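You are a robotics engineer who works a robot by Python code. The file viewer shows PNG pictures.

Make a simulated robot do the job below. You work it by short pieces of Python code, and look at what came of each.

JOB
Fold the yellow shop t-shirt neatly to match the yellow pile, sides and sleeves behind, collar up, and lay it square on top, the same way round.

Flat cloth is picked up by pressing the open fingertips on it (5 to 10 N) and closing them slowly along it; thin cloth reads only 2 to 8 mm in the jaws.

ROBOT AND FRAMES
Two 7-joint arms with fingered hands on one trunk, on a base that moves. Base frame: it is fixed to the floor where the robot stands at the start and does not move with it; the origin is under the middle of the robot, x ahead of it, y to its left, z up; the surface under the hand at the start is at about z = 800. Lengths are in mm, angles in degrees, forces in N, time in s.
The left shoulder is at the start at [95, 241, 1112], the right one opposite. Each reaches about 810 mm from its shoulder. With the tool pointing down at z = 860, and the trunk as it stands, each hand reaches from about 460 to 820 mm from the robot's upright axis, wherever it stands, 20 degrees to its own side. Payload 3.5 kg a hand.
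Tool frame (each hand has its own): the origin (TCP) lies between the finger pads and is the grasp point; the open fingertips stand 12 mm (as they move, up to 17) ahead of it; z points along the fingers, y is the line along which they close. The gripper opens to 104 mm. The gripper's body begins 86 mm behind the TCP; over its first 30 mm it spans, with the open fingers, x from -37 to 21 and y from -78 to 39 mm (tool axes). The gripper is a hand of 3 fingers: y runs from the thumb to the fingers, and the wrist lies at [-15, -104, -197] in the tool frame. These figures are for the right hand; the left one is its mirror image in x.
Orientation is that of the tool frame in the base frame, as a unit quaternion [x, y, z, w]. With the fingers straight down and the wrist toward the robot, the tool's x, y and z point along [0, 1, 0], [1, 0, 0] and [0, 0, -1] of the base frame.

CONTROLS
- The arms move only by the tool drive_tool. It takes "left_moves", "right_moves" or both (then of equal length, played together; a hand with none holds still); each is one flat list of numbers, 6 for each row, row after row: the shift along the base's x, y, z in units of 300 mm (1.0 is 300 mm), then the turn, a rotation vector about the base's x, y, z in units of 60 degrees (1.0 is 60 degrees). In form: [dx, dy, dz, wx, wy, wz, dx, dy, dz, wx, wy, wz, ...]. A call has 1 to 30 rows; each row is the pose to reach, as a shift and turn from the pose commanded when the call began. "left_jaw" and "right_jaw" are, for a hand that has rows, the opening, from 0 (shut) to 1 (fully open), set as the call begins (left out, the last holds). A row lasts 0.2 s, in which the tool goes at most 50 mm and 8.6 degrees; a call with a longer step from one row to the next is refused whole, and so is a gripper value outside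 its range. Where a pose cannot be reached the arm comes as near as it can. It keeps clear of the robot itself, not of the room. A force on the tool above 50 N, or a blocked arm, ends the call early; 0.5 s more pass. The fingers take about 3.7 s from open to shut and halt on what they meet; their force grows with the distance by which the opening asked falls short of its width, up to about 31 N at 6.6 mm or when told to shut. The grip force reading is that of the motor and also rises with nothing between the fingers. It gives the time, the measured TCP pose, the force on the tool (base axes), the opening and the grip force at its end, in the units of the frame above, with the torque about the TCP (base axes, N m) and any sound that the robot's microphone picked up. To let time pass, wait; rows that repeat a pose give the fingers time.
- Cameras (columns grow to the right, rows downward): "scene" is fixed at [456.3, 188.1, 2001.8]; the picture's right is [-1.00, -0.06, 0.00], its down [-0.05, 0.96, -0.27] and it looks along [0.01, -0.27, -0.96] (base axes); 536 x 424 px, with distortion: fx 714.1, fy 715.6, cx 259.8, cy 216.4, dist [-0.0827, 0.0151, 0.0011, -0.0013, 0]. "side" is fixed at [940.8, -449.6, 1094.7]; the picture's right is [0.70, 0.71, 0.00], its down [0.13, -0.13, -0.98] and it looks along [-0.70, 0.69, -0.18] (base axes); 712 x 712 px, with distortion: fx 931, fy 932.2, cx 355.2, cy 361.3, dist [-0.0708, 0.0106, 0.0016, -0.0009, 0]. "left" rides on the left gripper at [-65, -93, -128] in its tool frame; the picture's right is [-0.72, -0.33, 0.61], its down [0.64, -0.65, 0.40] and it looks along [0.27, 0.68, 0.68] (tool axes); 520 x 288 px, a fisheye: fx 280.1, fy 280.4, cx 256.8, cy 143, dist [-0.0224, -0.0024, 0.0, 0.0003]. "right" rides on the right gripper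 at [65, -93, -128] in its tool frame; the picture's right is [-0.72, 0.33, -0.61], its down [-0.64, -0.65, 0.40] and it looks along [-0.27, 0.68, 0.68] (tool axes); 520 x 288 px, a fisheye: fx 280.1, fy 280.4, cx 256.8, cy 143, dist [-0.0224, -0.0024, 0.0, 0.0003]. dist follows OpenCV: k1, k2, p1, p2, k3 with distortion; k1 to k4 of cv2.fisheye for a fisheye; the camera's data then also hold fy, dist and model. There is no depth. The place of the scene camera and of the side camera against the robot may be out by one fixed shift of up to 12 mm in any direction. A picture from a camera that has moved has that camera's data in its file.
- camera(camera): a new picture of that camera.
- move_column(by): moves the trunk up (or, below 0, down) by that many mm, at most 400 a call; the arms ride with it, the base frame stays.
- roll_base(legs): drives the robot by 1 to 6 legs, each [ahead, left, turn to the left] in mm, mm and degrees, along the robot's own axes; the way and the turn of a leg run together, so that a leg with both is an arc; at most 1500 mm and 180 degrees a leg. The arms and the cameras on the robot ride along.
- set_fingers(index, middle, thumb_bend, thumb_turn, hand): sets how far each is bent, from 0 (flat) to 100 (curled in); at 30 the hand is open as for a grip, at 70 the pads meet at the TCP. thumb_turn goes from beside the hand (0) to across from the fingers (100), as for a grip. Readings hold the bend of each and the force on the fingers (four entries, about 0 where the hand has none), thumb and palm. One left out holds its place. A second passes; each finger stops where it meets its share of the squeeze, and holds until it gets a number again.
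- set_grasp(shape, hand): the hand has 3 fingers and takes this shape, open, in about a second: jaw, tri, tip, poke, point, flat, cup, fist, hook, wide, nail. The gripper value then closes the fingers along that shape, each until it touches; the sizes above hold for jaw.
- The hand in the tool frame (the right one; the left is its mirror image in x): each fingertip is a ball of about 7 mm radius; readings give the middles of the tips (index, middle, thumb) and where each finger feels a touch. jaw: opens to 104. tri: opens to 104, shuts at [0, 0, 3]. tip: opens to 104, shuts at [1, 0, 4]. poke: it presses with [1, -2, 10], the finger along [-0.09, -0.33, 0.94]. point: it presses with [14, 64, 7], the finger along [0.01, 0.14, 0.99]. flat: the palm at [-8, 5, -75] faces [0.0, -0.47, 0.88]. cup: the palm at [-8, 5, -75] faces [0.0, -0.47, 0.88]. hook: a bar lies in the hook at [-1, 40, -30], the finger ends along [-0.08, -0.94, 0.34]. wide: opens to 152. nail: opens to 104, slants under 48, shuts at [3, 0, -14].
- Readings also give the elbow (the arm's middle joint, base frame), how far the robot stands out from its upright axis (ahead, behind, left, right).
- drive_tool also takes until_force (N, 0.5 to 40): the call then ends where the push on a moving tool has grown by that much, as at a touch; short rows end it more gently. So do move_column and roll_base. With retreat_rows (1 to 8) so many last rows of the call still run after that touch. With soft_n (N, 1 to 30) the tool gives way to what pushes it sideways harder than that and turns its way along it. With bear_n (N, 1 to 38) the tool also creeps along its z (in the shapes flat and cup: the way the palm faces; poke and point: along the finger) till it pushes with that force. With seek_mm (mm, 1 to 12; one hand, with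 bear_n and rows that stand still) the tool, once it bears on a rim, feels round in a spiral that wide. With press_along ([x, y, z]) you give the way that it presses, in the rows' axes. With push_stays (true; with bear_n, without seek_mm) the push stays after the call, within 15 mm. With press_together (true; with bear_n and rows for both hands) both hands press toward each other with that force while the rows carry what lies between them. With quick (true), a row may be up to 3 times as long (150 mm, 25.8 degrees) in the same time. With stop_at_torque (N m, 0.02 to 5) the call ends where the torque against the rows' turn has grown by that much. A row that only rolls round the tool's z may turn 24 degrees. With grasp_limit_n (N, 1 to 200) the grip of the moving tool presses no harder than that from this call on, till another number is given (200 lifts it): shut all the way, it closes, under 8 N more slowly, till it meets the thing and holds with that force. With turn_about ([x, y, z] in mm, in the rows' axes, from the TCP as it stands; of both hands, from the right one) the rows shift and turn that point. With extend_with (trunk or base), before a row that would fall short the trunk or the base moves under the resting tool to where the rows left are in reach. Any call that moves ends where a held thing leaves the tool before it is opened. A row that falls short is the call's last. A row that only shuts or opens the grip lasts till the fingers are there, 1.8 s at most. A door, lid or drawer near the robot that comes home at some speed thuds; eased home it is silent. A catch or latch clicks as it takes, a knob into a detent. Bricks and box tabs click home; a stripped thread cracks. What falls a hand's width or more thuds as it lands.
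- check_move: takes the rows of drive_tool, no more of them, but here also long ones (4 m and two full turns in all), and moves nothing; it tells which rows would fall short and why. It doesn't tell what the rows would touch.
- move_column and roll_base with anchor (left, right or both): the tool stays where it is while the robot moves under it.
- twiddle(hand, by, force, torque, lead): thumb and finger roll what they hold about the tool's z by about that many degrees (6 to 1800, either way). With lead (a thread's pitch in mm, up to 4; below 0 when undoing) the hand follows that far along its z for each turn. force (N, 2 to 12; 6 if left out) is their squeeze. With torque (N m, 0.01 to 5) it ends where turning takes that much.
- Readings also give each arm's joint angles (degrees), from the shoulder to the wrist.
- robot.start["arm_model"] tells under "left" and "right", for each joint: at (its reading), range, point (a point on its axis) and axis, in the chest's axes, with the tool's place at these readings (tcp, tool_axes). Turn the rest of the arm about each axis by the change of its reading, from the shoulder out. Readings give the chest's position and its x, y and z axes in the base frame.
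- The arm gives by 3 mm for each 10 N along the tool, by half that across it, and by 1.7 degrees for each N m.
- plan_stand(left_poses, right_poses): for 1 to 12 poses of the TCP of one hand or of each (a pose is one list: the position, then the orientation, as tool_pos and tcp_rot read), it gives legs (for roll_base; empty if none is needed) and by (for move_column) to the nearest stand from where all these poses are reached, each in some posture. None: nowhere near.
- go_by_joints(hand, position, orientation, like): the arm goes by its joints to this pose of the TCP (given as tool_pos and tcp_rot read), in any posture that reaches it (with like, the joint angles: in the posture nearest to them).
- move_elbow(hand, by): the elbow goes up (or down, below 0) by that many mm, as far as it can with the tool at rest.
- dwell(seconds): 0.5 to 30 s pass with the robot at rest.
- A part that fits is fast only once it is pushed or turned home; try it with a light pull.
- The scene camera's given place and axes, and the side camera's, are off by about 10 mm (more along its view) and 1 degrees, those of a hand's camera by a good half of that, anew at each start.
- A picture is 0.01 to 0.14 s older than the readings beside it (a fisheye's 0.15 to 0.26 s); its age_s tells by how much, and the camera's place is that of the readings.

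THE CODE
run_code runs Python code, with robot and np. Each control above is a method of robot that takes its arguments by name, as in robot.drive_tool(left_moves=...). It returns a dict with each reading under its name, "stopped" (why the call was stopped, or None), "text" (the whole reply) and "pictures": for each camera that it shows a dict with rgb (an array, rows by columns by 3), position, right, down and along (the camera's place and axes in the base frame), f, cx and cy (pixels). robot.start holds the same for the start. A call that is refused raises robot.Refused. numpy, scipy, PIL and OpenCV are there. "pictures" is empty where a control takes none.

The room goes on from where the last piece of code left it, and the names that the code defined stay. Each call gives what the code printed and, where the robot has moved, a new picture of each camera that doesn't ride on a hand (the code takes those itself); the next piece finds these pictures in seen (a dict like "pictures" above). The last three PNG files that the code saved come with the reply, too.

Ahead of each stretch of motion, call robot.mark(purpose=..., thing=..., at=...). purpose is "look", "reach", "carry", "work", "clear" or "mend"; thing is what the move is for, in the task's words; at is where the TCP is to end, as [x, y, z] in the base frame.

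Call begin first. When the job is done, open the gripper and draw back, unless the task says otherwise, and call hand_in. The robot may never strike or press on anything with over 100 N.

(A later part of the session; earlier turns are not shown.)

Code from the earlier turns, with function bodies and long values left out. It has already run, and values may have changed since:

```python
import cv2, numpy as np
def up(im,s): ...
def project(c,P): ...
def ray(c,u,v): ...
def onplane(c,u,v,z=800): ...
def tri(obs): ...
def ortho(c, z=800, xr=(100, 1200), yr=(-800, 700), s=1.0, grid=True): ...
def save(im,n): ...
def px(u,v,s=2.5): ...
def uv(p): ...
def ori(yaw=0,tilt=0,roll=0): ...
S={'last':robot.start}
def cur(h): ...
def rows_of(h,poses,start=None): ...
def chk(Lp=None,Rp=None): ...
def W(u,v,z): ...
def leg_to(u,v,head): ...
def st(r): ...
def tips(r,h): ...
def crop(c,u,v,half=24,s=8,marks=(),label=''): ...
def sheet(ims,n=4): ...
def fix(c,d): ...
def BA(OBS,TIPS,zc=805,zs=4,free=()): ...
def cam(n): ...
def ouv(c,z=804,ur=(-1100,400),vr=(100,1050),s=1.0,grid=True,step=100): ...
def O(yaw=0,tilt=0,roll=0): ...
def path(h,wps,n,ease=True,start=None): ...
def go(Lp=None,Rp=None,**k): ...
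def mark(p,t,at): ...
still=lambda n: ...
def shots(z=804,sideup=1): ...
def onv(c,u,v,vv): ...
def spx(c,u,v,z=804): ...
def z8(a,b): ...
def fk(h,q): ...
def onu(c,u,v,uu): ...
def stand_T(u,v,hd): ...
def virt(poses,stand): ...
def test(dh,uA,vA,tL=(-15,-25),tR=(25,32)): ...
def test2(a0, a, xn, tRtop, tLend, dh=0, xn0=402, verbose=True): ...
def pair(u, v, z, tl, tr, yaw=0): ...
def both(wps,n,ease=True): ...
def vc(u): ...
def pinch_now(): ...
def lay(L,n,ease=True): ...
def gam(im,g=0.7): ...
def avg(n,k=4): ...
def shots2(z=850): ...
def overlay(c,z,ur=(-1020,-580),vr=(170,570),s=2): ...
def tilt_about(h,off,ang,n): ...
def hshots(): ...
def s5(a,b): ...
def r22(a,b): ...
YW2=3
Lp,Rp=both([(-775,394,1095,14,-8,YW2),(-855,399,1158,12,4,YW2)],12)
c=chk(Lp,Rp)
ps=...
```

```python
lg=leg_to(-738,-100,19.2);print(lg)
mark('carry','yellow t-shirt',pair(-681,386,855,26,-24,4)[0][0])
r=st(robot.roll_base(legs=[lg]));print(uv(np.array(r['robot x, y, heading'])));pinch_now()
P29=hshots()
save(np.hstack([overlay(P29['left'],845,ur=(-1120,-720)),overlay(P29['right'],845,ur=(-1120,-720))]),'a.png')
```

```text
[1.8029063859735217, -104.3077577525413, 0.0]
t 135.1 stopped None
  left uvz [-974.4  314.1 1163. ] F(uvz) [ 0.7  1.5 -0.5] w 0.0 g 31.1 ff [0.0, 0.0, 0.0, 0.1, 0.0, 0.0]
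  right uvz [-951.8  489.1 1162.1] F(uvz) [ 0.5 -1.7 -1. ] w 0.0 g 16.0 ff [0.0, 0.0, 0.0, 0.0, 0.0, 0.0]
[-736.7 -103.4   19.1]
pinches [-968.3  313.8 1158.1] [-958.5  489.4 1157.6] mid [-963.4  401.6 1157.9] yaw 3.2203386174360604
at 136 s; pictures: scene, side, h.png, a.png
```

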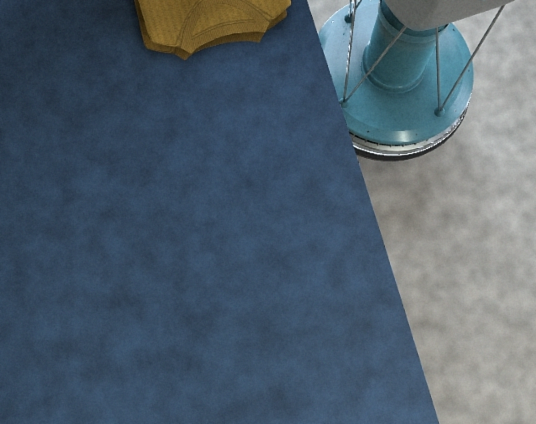

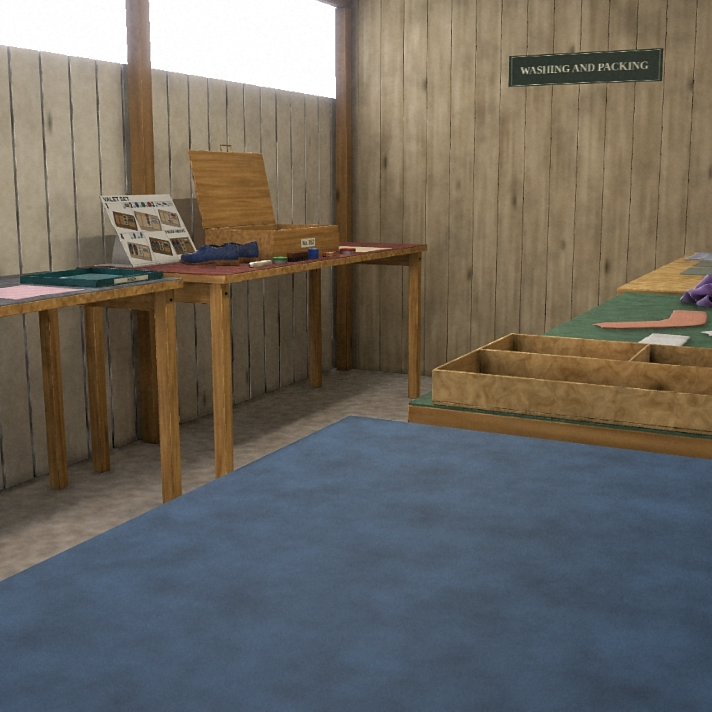

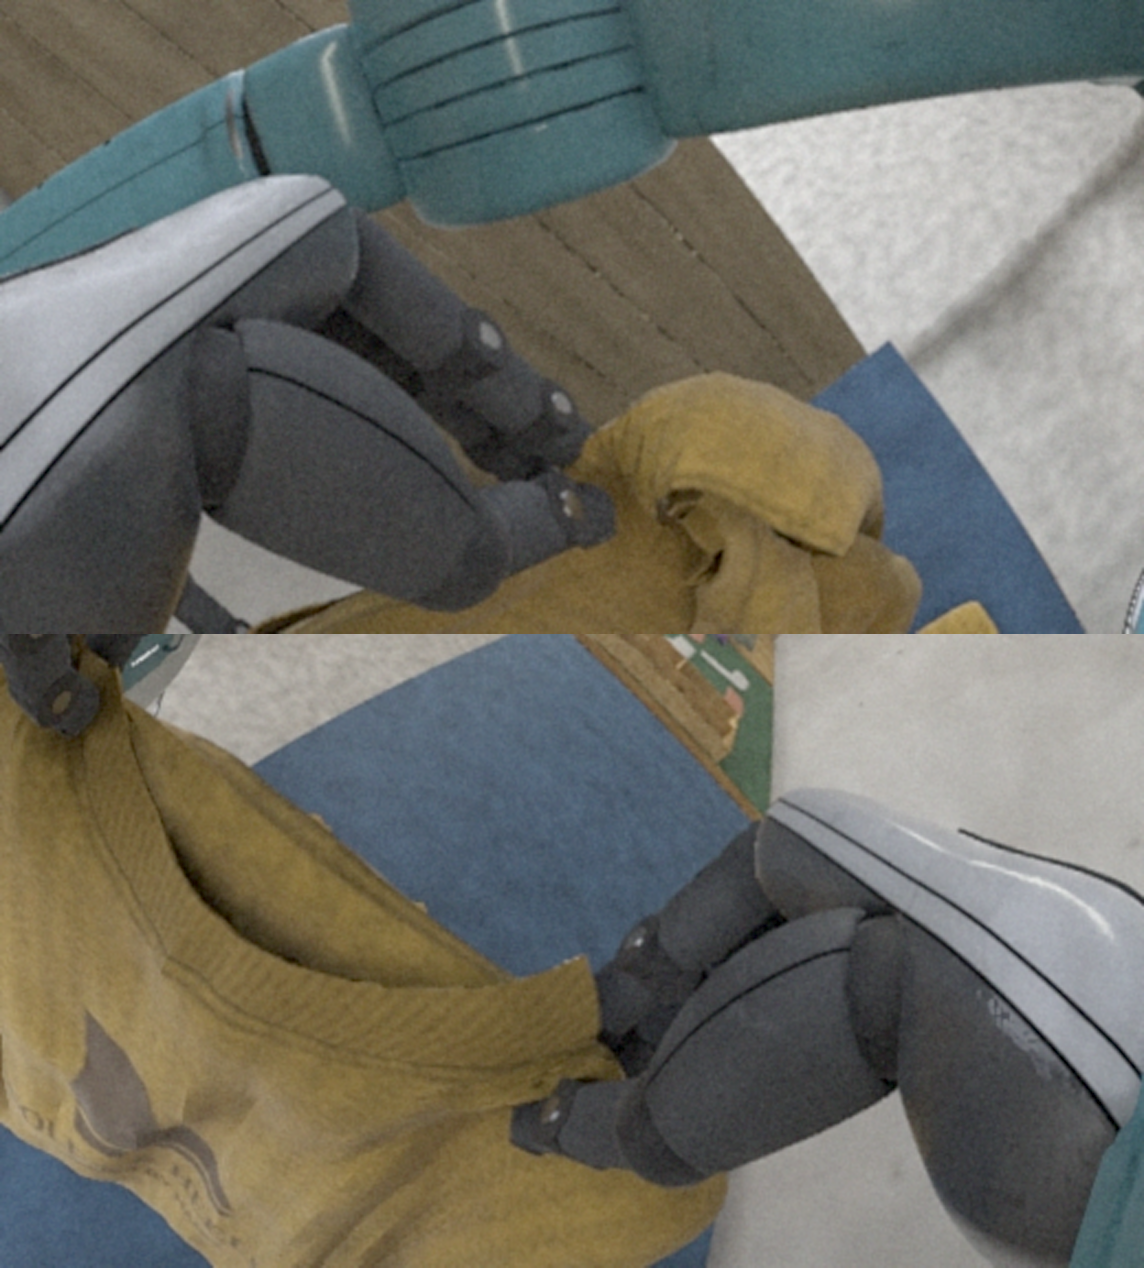

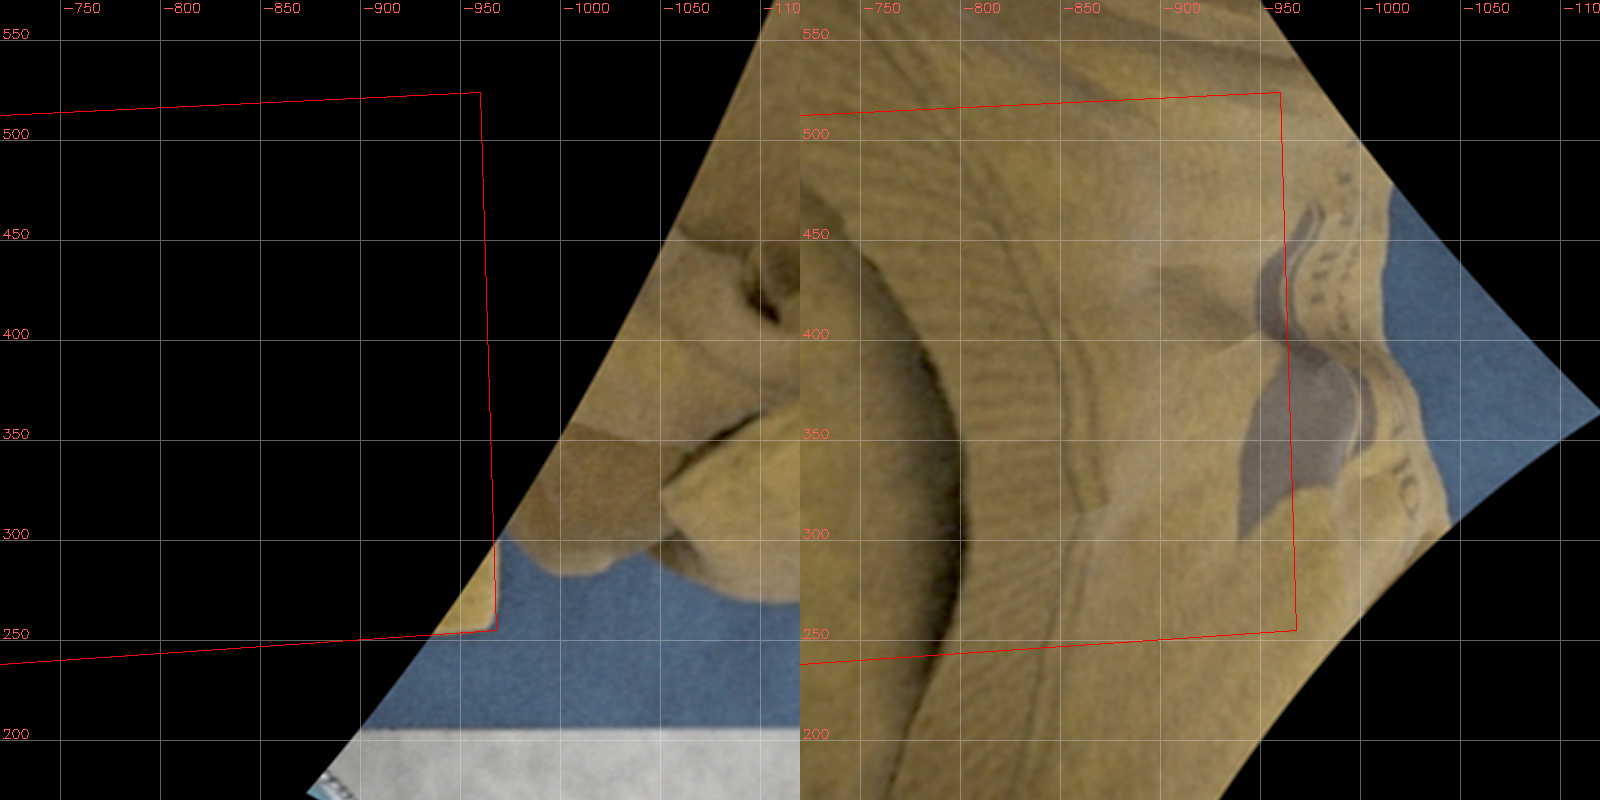

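```python
Lp,Rp=both([(-922,389,1138,13,2,3),(-882,387,1095,16,-3,2.5),(-820,386,1020,20,-10,2),(-745,386,937,24,-18,2)],20)
c=chk(Lp,Rp)
if 'every row is in reach' in c['text']:
    r=go(Lp,Rp);pinch_now()
    P30=hshots()
    save(np.hstack([overlay(P30['left'],855),overlay(P30['right'],870)]),'a.png')
```

```text
every row is in reach
left fingertips at the last pose, as now bent (base frame): [[513.0, -626.0, 940.0], [529.0, -620.0, 940.0], [514.0, -611.0, 935.0]]
right fingertips at the last pose, as now bent (base frame): [[674.0, -550.0, 934.0], [691.0, -543.0, 933.0], [685.0, -564.0, 940.0]]
t 142.1 stopped None
  left uvz [-752.1  298.5  943.5] F(uvz) [0.9 1.7 0.6] w 0.0 g 31.0 ff [0.0, 0.1, 0.1, 0.1, 0.1, 0.0]
  right uvz [-733.3  473.5  938.6] F(uvz) [ 0.1 -1.3 -0.8] w 0.0 g 15.8 ff [0.1, 0.0, 0.0, 0.0, 0.0, 0.1]
pinches [-747.1  298.3  937.5] [-741.2  473.7  937. ] mid [-744.1  386.   937.2] yaw 1.9303136658815512
at 142 s; pictures: scene, side, h.png, a.png
```

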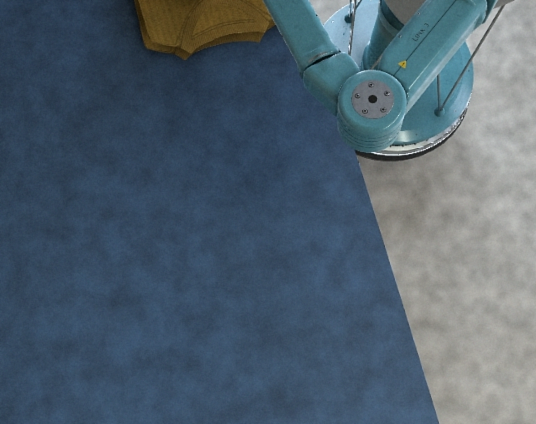

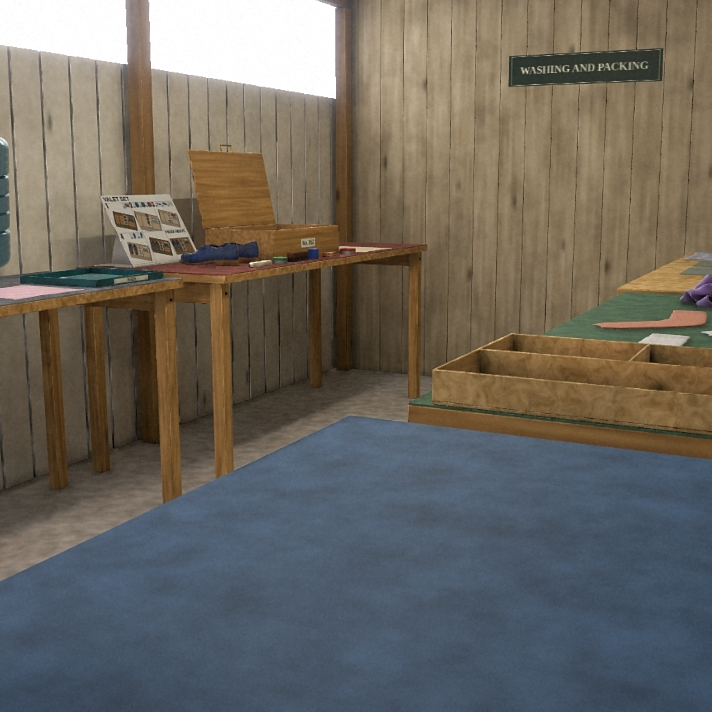

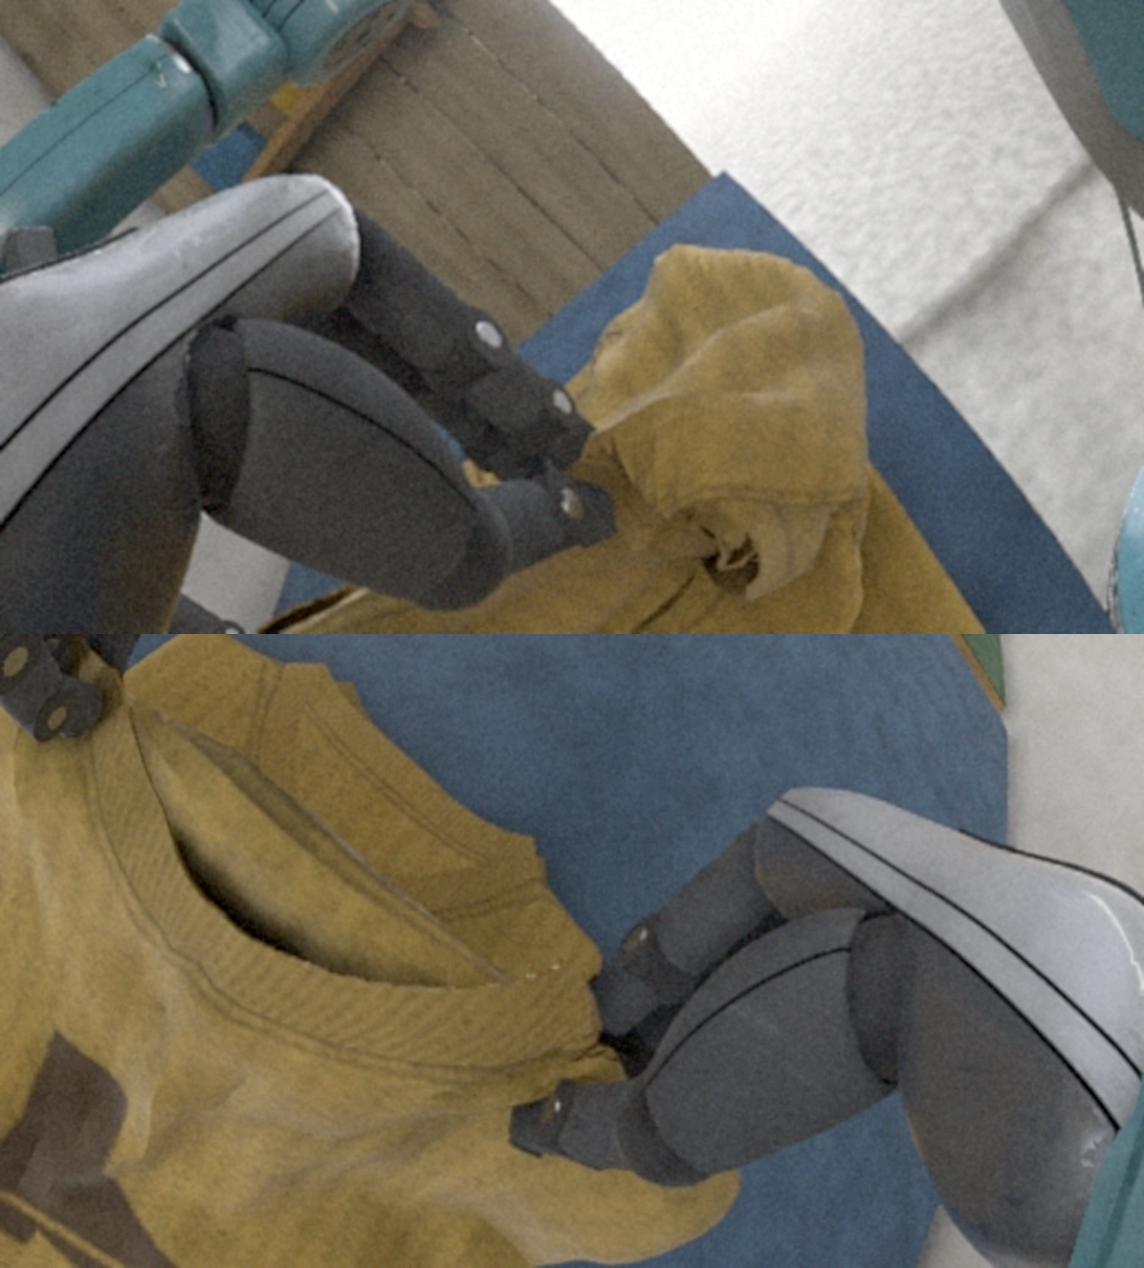

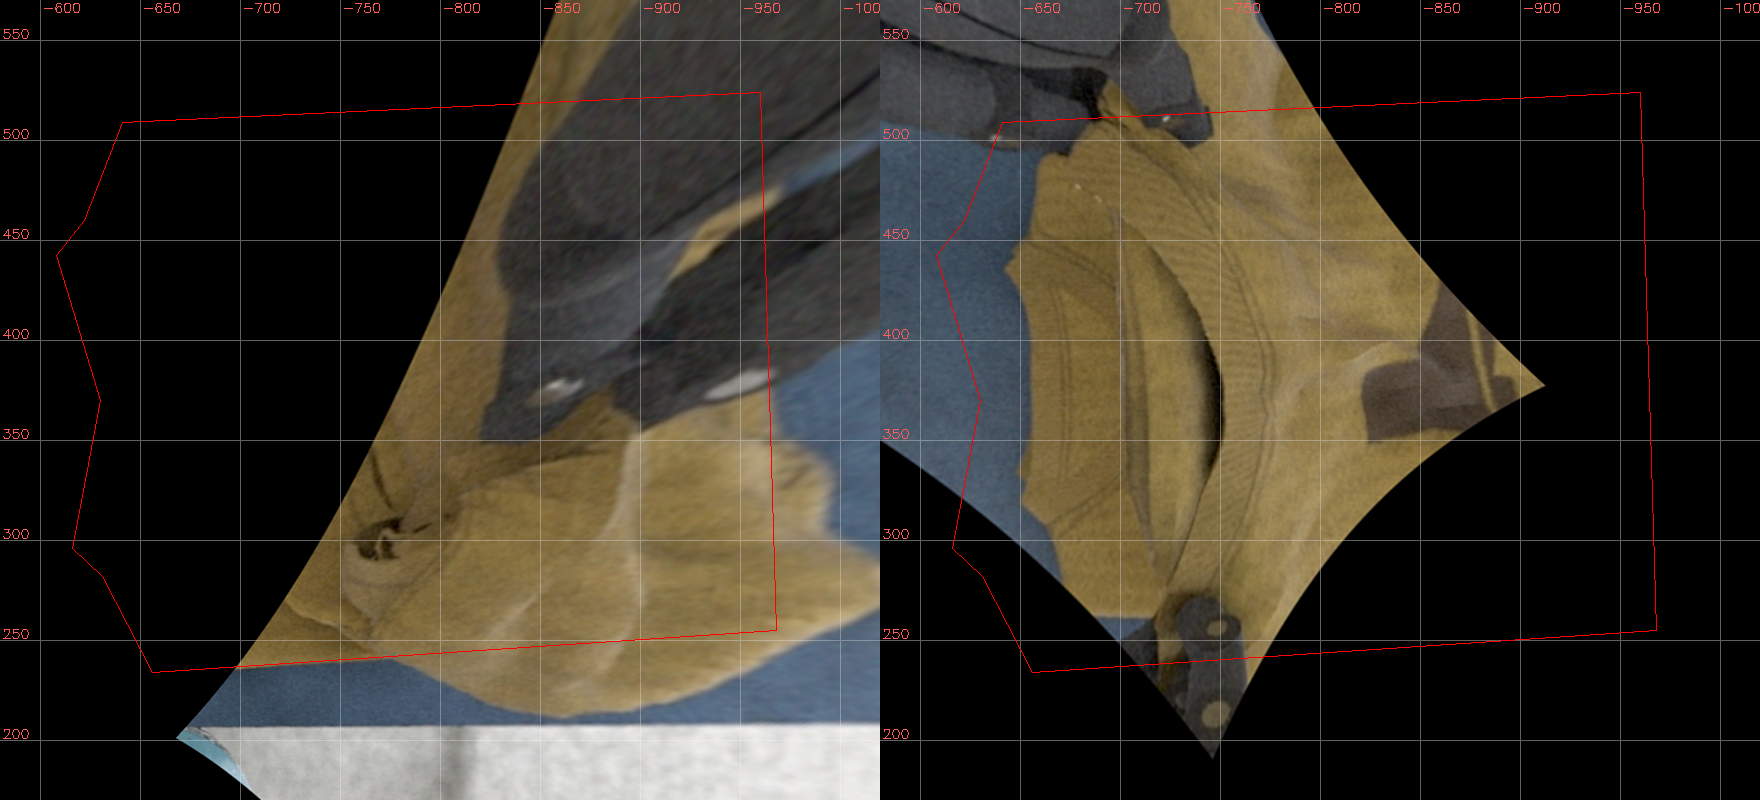

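```python
Lp,Rp=both([(-712,388,895,25,-20,2.5),(-680,388,866,26,-22,3)],9)
c=chk(Lp,Rp)
if 'every row is in reach' in c['text']:
    r=go(Lp,Rp);pinch_now()
    P31=hshots()
    save(np.hstack([overlay(P31['left'],860),overlay(P31['right'],860)]),'b.png')
```

```text
every row is in reach
left fingertips at the last pose, as now bent (base frame): [[496.0, -566.0, 869.0], [512.0, -560.0, 869.0], [496.0, -551.0, 863.0]]
right fingertips at the last pose, as now bent (base frame): [[656.0, -488.0, 863.0], [672.0, -481.0, 863.0], [667.0, -501.0, 870.0]]
t 144.7 stopped None
  left uvz [-690.   299.8  871.9] F(uvz) [0.4 1.3 0.6] w 0.0 g 30.5 ff [0.1, 0.0, 0.1, 0.0, 0.0, 0.0]
  right uvz [-668.3  474.9  867.4] F(uvz) [-1.  -0.8 -1.1] w 0.0 g 16.8 ff [0.0, 0.0, 0.1, 0.1, 0.1, 0.0]
pinches [-685.2  299.5  865.7] [-676.2  475.3  866.3] mid [-680.7  387.4  866. ] yaw 2.9155541778153125
at 145 s; pictures: scene, side, h.png, a.png, b.png
```

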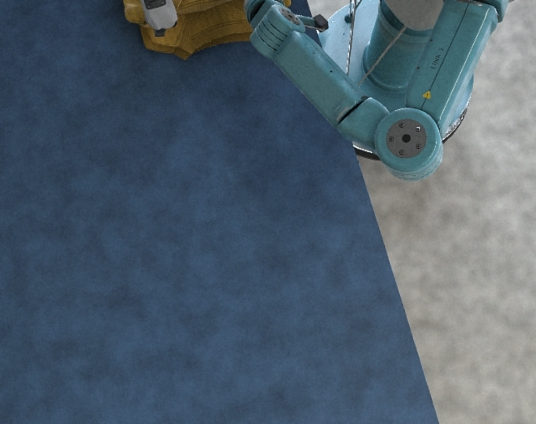

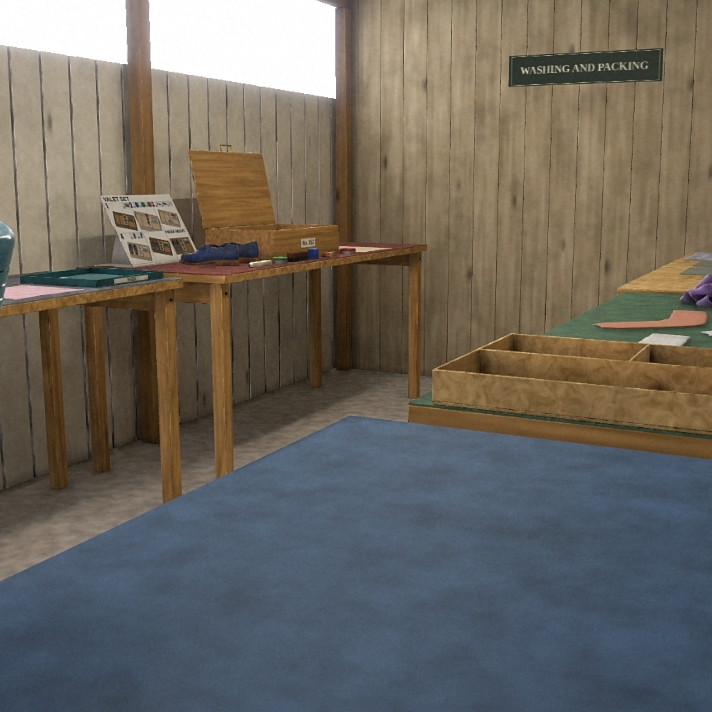

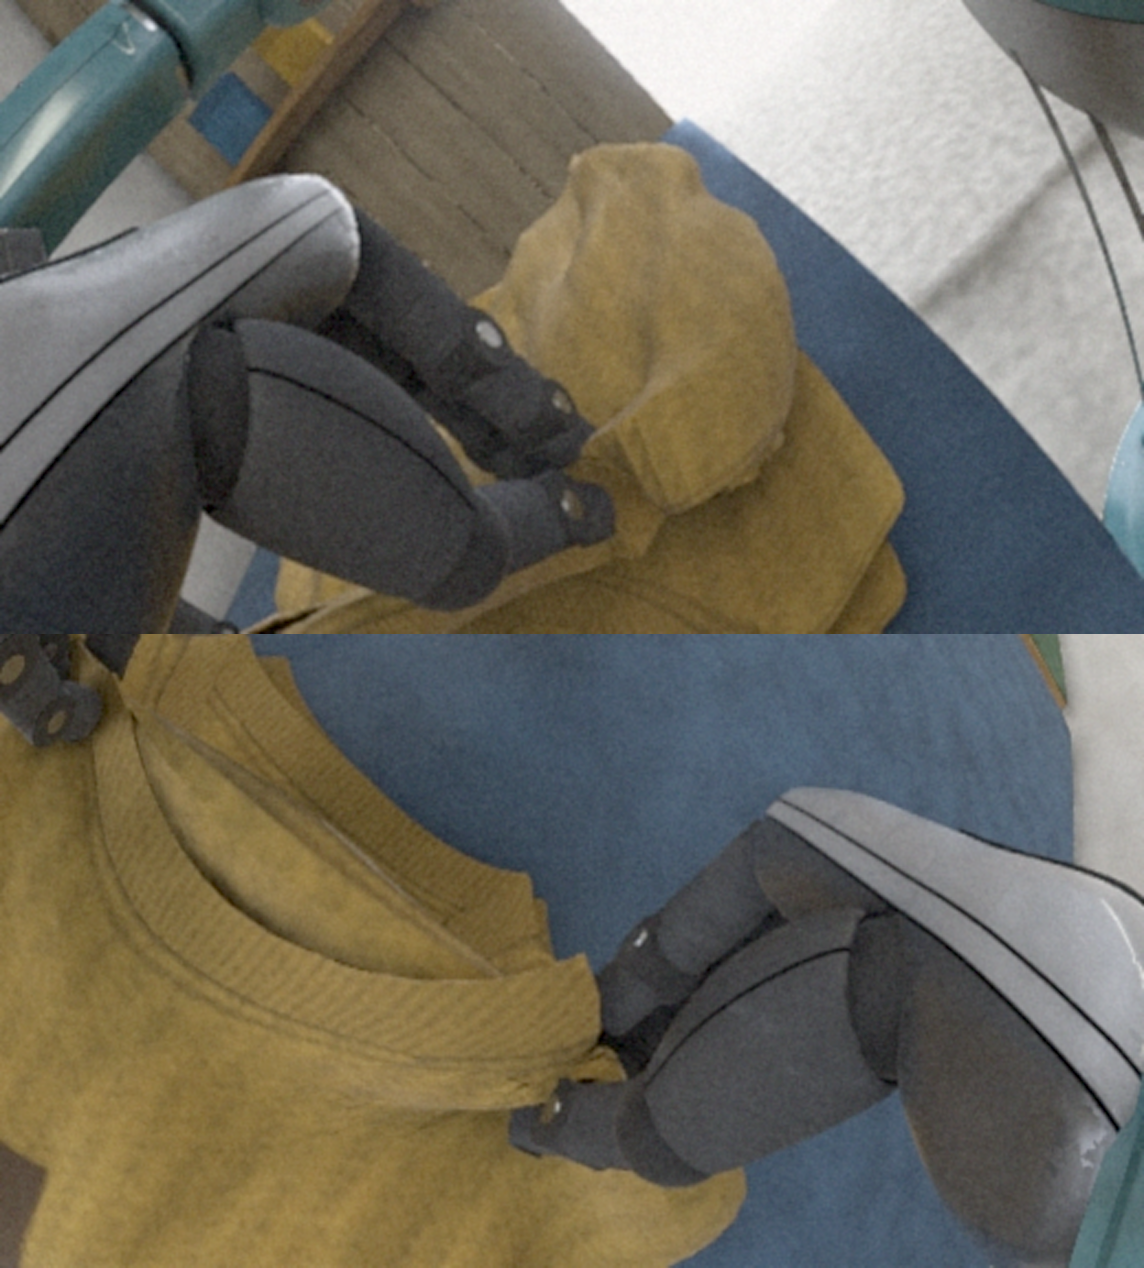

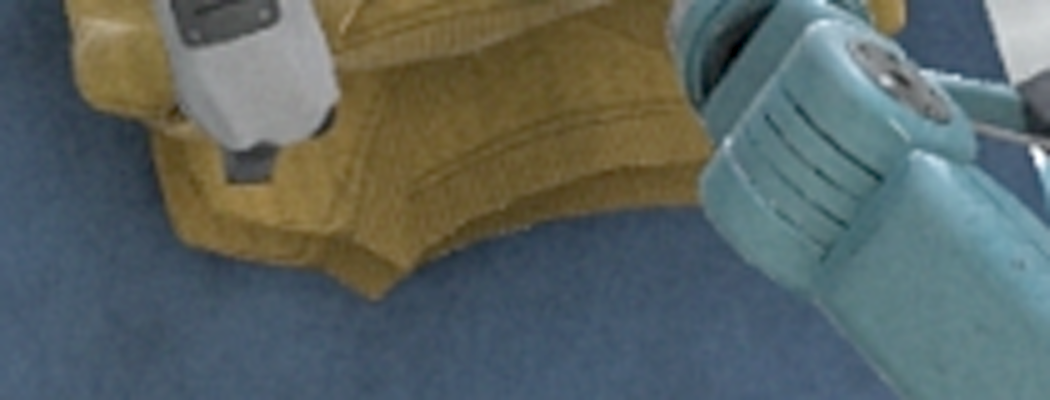

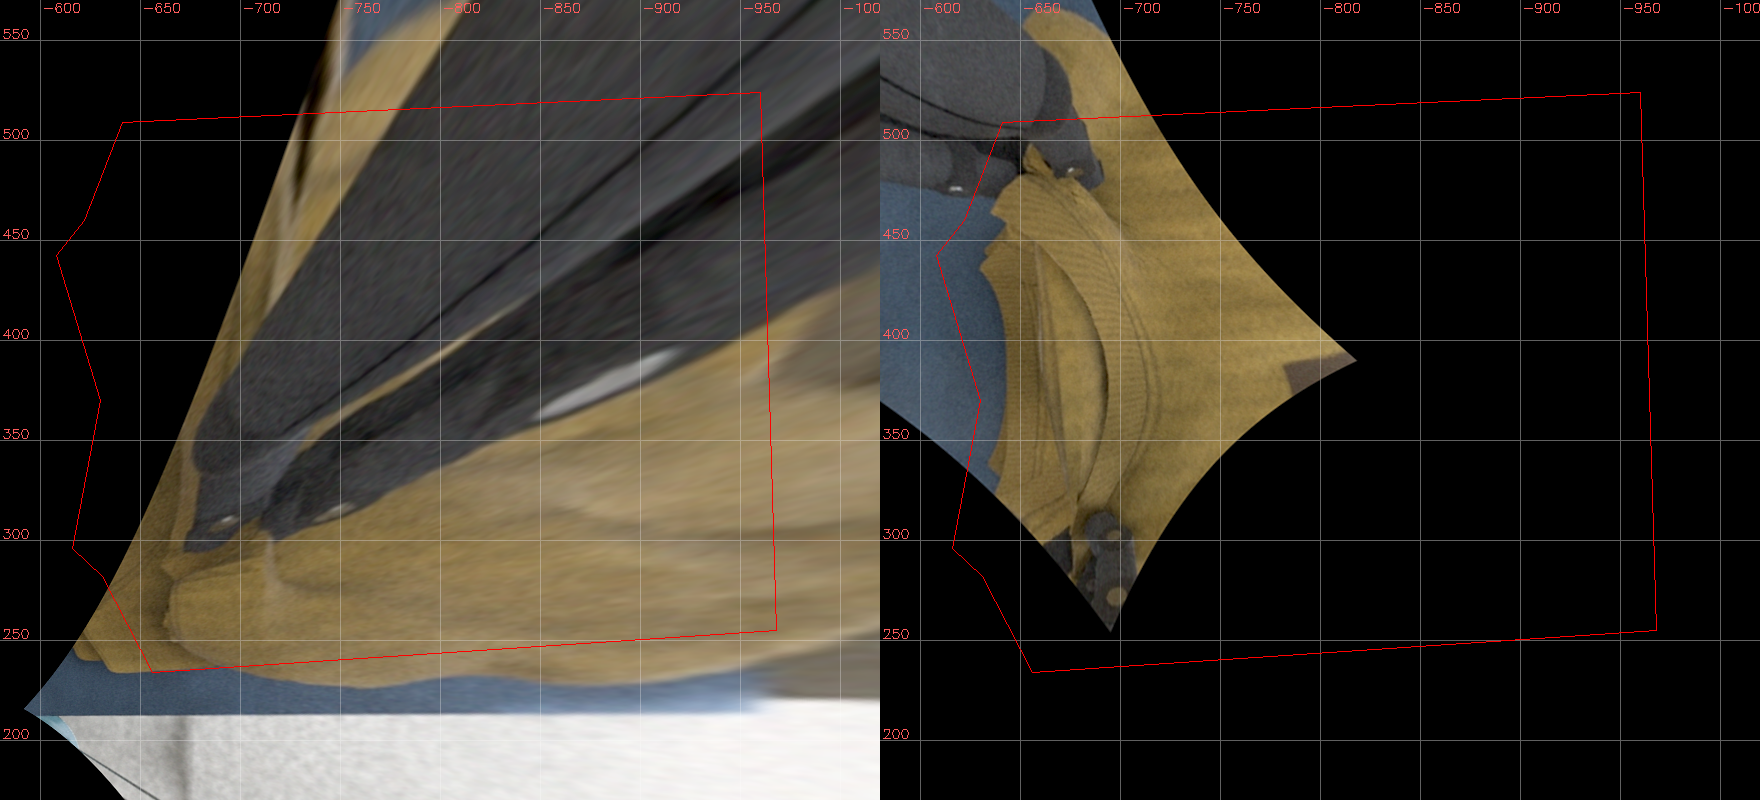

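```python
import inspect
st(S['last'])
```

```text
t 144.7 stopped None
  left uvz [-690.   299.8  871.9] F(uvz) [0.4 1.3 0.6] w 0.0 g 30.5 ff [0.1, 0.0, 0.1, 0.0, 0.0, 0.0]
  right uvz [-668.3  474.9  867.4] F(uvz) [-1.  -0.8 -1.1] w 0.0 g 16.8 ff [0.0, 0.0, 0.1, 0.1, 0.1, 0.0]
at 145 s; pictures: none, as the robot has not moved
```

```python
P={c:avg(c,4) for c in ('scene','left','right','side')}
save(gam(np.vstack([up(P['left']['rgb'],2.2),up(P['right']['rgb'],2.2)])),'h.png')
save(gam(up(P['scene']['rgb'],2)),'a.png')
save(gam(P['side']['rgb']),'b.png')
print(S['last']['text'])
```

```text
t: 144.7
left_tool_pos: [500.3, -561.8, 871.9]
left_tcp_rot: [0.958, 0.178, 0.039, 0.221]
left_wrist_force: [1.1, 0.8, 0.6]
left_wrist_torque: [-0.01, -0.02, -0.03]
left_grip_width: 0.0
left_grasp_force: 30.5
left_shape: jaw
left_bend: [71.0, 71.0, 65.0, 100.0]
left_finger forces: [0.1, 0.0, 0.1, 0.0, 0.0, 0.0]
left_fingertips: [[-5.9, 1.3, 4.4], [11.1, 0.7, 4.0], [-0.1, -14.1, 2.3]]
left_joint angles: [81.1, 54.6, -87.5, 121.9, 111.8, -28.5, -45.6]
left_elbow: [249.0, -198.0, 1041.0]
right_tool_pos: [659.9, -486.5, 867.4]
right_tcp_rot: [-0.18, 0.965, -0.186, 0.032]
right_wrist_force: [-0.4, -1.2, -1.1]
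right_wrist_torque: [0.09, 0.15, 0.0]
right_grip_width: 0.0
right_grasp_force: 16.8
right_shape: jaw
right_bend: [71.0, 71.0, 69.0, 100.0]
right_finger forces: [0.0, 0.0, 0.1, 0.1, 0.1, 0.0]
right_fingertips: [[5.0, 1.4, 3.8], [-12.7, 1.9, 3.6], [0.5, -16.3, 4.6]]
right_joint angles: [100.0, -13.1, -91.2, 34.0, 100.6, -77.3, -46.4]
right_elbow: [544.0, -746.0, 1100.0]
left joints allow a turn about the tool's z of: [180.0, -10.0]
right joints allow a turn about the tool's z of: [110.0, 0.0]
trunk travel left (down, up): [-209.0, 545.0]
robot x, y, heading: [132.1, -732.6, 19.1]
stands out: [640.0, 240.0, 530.0, 300.0]
chest position: [207.3, -708.5, 1115.6]
chest axes: [[0.9246, 0.3169, -0.2112], [-0.3242, 0.946, 0.0], [0.1998, 0.0685, 0.9774]]
at 152 s; pictures: h.png, a.png, b.png
```

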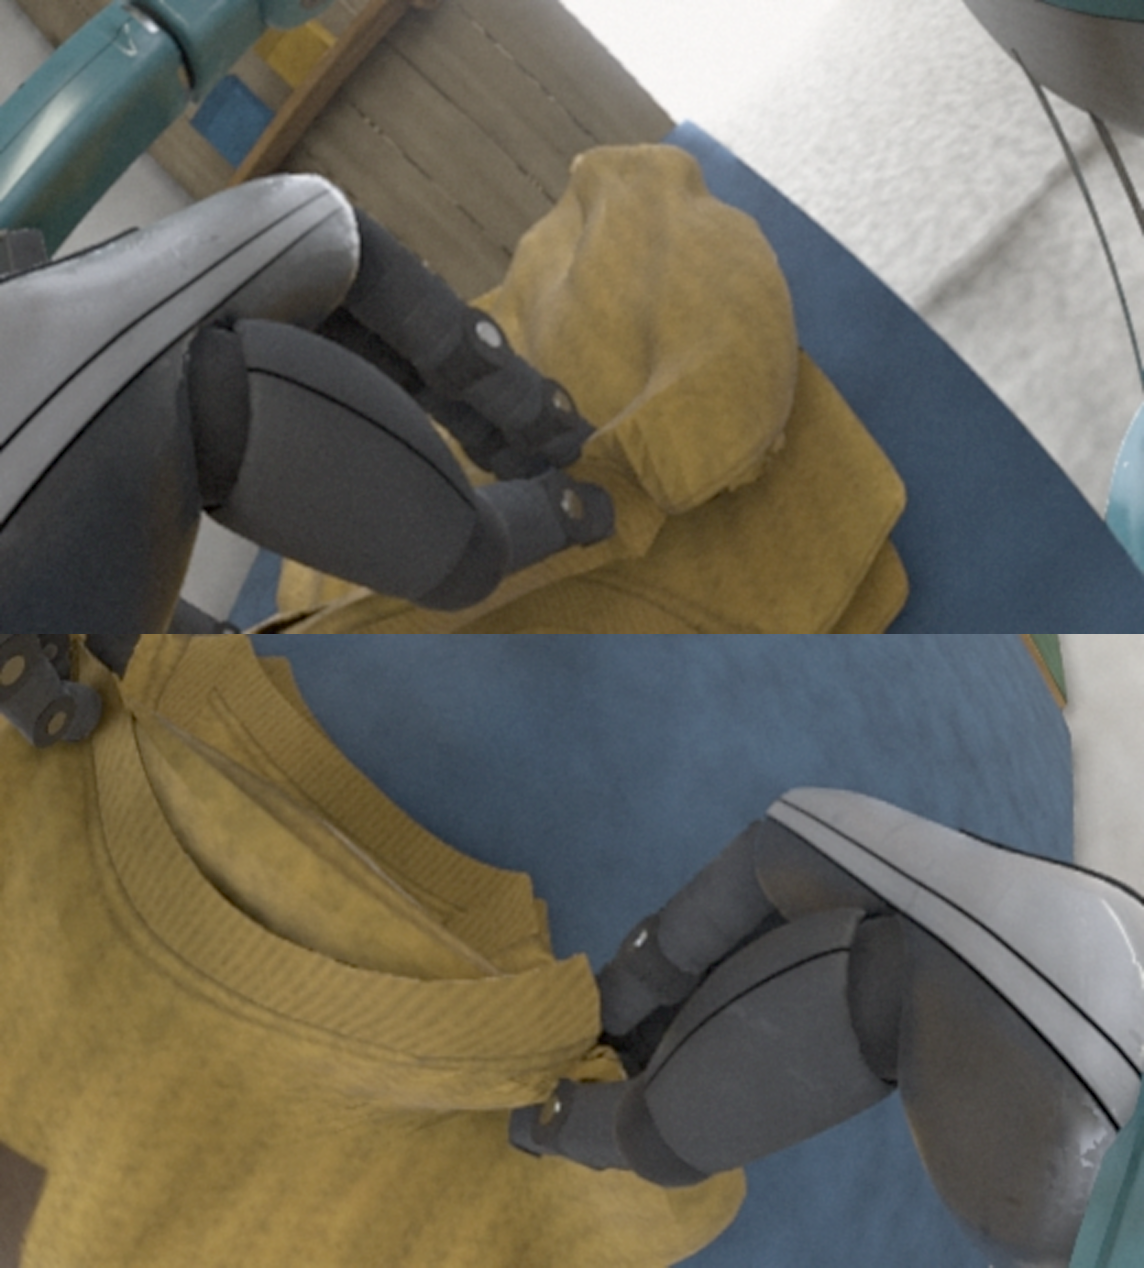

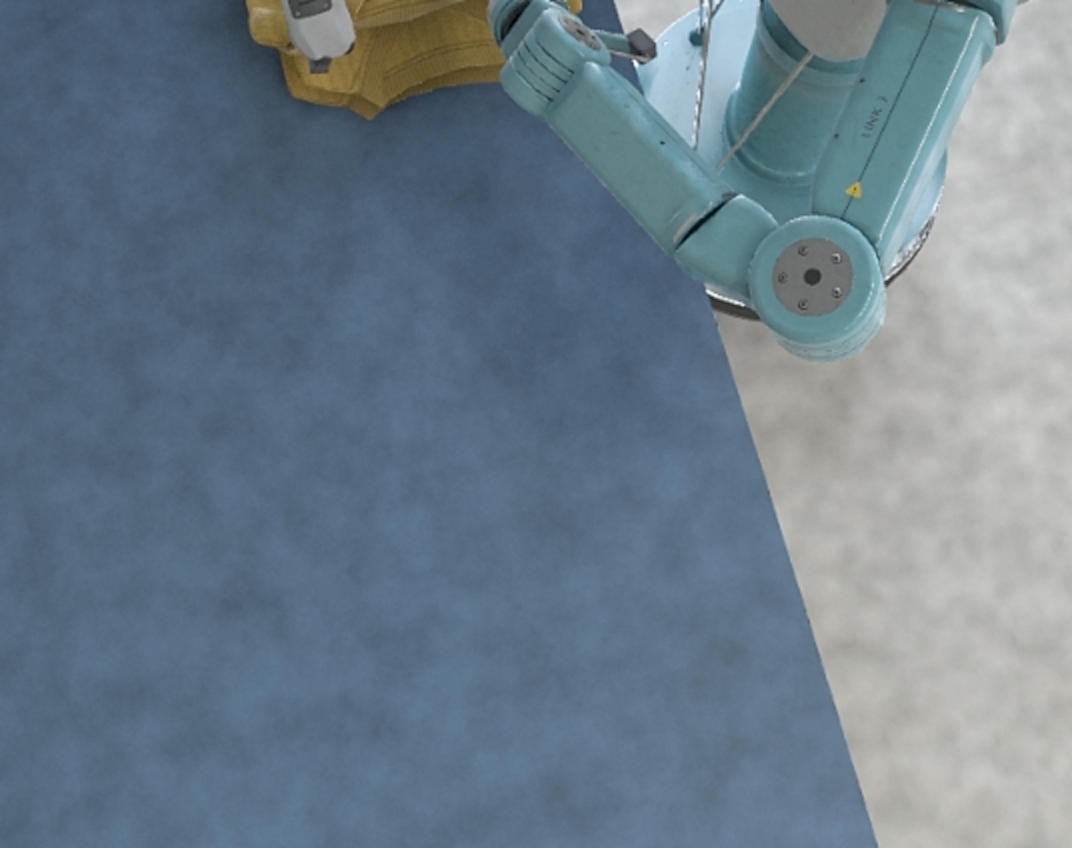

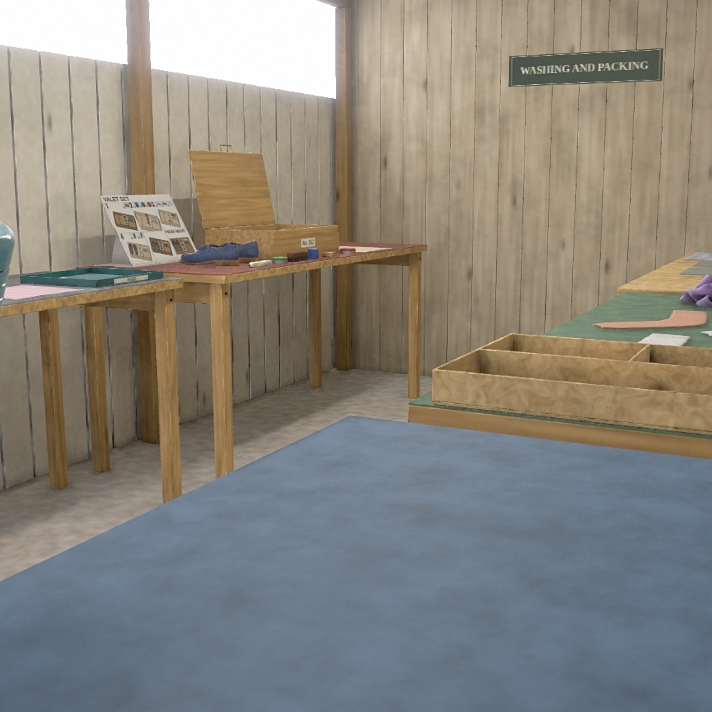

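```python
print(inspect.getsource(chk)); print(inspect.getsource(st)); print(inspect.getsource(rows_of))
pinch_now()
Lp,Rp=both([(-735,388,1020,14,-12,2),(-725,388,1225,0,0,0)],14)
print(chk(Lp,Rp))
stand=(-335,-28,18.2)
wps=[(-300,463,1200,0,0),(-230,463,1140,0,0),(-260,463,1060,-5,5),(-400,463,910,-15,15),(-500,463,832,-22,22)]
ps=[pair(*w) for w in wps]
print(chk(Lp[-1:]+virt([p[0] for p in ps],stand),Rp[-1:]+virt([p[1] for p in ps],stand)))
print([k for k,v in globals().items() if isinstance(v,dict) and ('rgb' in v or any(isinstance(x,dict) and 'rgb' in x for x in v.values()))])
```

```text
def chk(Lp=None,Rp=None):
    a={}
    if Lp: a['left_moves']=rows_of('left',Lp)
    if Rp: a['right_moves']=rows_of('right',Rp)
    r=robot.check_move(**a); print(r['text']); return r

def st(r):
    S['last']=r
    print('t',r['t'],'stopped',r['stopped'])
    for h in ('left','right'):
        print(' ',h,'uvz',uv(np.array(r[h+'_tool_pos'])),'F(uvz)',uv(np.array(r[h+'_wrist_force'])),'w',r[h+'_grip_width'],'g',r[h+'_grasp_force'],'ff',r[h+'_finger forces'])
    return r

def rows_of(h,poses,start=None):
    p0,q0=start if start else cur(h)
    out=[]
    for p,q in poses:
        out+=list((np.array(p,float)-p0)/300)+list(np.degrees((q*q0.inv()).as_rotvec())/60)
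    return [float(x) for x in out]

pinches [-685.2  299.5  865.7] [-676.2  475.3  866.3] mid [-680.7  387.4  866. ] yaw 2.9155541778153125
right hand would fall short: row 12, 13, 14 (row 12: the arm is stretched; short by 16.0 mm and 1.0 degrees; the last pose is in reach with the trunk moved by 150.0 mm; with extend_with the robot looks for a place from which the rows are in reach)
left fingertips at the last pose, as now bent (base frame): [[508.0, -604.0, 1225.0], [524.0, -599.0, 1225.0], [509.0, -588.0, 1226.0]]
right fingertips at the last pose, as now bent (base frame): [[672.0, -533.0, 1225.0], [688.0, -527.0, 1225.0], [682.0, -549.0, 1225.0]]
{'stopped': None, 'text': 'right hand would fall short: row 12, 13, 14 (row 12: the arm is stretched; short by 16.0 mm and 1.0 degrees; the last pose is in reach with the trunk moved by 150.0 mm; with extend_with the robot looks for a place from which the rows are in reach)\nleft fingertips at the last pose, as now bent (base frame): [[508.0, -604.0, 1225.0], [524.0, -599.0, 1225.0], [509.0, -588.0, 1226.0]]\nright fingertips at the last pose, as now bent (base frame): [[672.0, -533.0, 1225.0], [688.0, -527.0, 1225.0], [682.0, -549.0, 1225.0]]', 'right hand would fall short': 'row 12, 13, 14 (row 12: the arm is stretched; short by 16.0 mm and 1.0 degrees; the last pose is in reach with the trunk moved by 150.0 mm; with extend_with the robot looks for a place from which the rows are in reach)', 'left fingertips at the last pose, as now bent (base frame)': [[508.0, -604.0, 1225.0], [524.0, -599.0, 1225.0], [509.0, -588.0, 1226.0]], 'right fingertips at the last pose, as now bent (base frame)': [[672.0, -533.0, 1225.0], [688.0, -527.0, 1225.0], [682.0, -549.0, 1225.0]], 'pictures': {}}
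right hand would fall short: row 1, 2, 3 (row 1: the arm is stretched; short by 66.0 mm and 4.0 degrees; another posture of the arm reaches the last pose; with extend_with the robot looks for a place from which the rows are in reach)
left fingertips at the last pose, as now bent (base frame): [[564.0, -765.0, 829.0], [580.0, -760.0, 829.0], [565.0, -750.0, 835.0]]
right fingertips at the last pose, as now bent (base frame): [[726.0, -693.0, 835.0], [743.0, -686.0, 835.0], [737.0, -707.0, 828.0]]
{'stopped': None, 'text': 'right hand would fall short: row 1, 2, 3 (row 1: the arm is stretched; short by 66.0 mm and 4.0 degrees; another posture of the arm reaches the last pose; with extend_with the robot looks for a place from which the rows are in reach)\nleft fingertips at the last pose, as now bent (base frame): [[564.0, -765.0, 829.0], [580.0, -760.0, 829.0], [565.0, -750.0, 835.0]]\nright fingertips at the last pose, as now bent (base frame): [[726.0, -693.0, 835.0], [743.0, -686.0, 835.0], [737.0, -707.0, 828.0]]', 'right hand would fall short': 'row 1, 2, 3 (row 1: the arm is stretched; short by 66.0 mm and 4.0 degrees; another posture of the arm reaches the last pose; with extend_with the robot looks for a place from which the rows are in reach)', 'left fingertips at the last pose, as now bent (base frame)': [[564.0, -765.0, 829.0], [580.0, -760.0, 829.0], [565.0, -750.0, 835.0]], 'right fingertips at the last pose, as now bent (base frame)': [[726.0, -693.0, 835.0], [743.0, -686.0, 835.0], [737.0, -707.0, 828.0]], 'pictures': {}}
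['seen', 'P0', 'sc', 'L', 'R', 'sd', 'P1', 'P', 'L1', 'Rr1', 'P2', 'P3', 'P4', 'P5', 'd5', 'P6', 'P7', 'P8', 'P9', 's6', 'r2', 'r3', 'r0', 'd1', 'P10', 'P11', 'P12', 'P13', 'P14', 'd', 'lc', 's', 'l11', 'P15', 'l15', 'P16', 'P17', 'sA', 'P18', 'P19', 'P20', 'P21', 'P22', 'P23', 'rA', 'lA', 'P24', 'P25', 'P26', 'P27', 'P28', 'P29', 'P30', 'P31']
at 156 s; pictures: scene, side
```

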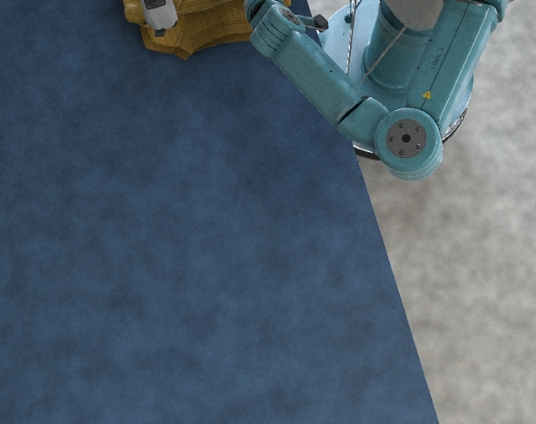

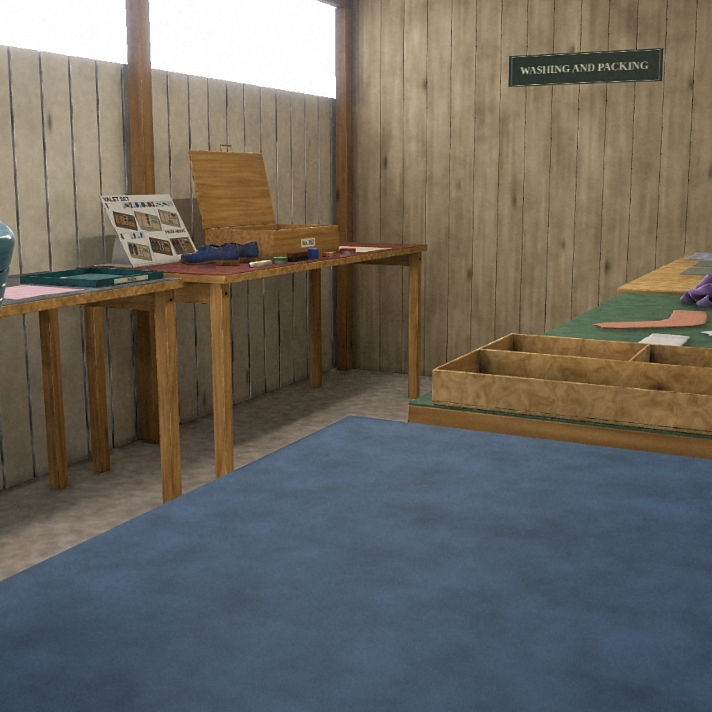

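```python
names=['P%d'%i for i in range(0,32)]
def sheet(camn,sz,cols,ns):
    ims=[]
    for n in ns:
        d_=globals().get(n)
        if d_ is None or camn not in d_: continue
        im=cv2.resize(gam(d_[camn]['rgb']),sz,interpolation=cv2.INTER_AREA).copy();cv2.putText(im,n,(4,18),0,0.6,(255,0,0),2);ims.append(im)
    while len(ims)%cols: ims.append(np.zeros_like(ims[0]))
    return np.vstack([np.hstack(ims[i:i+cols]) for i in range(0,len(ims),cols)])
save(sheet('side',(300,300),5,names[:20]),'a.png')
save(sheet('scene',(322,254),5,names[:20]),'b.png')
save(sheet('right',(390,216),4,names[14:]),'h.png')
```

```text
at 156 s; pictures: a.png, b.png, h.png
```

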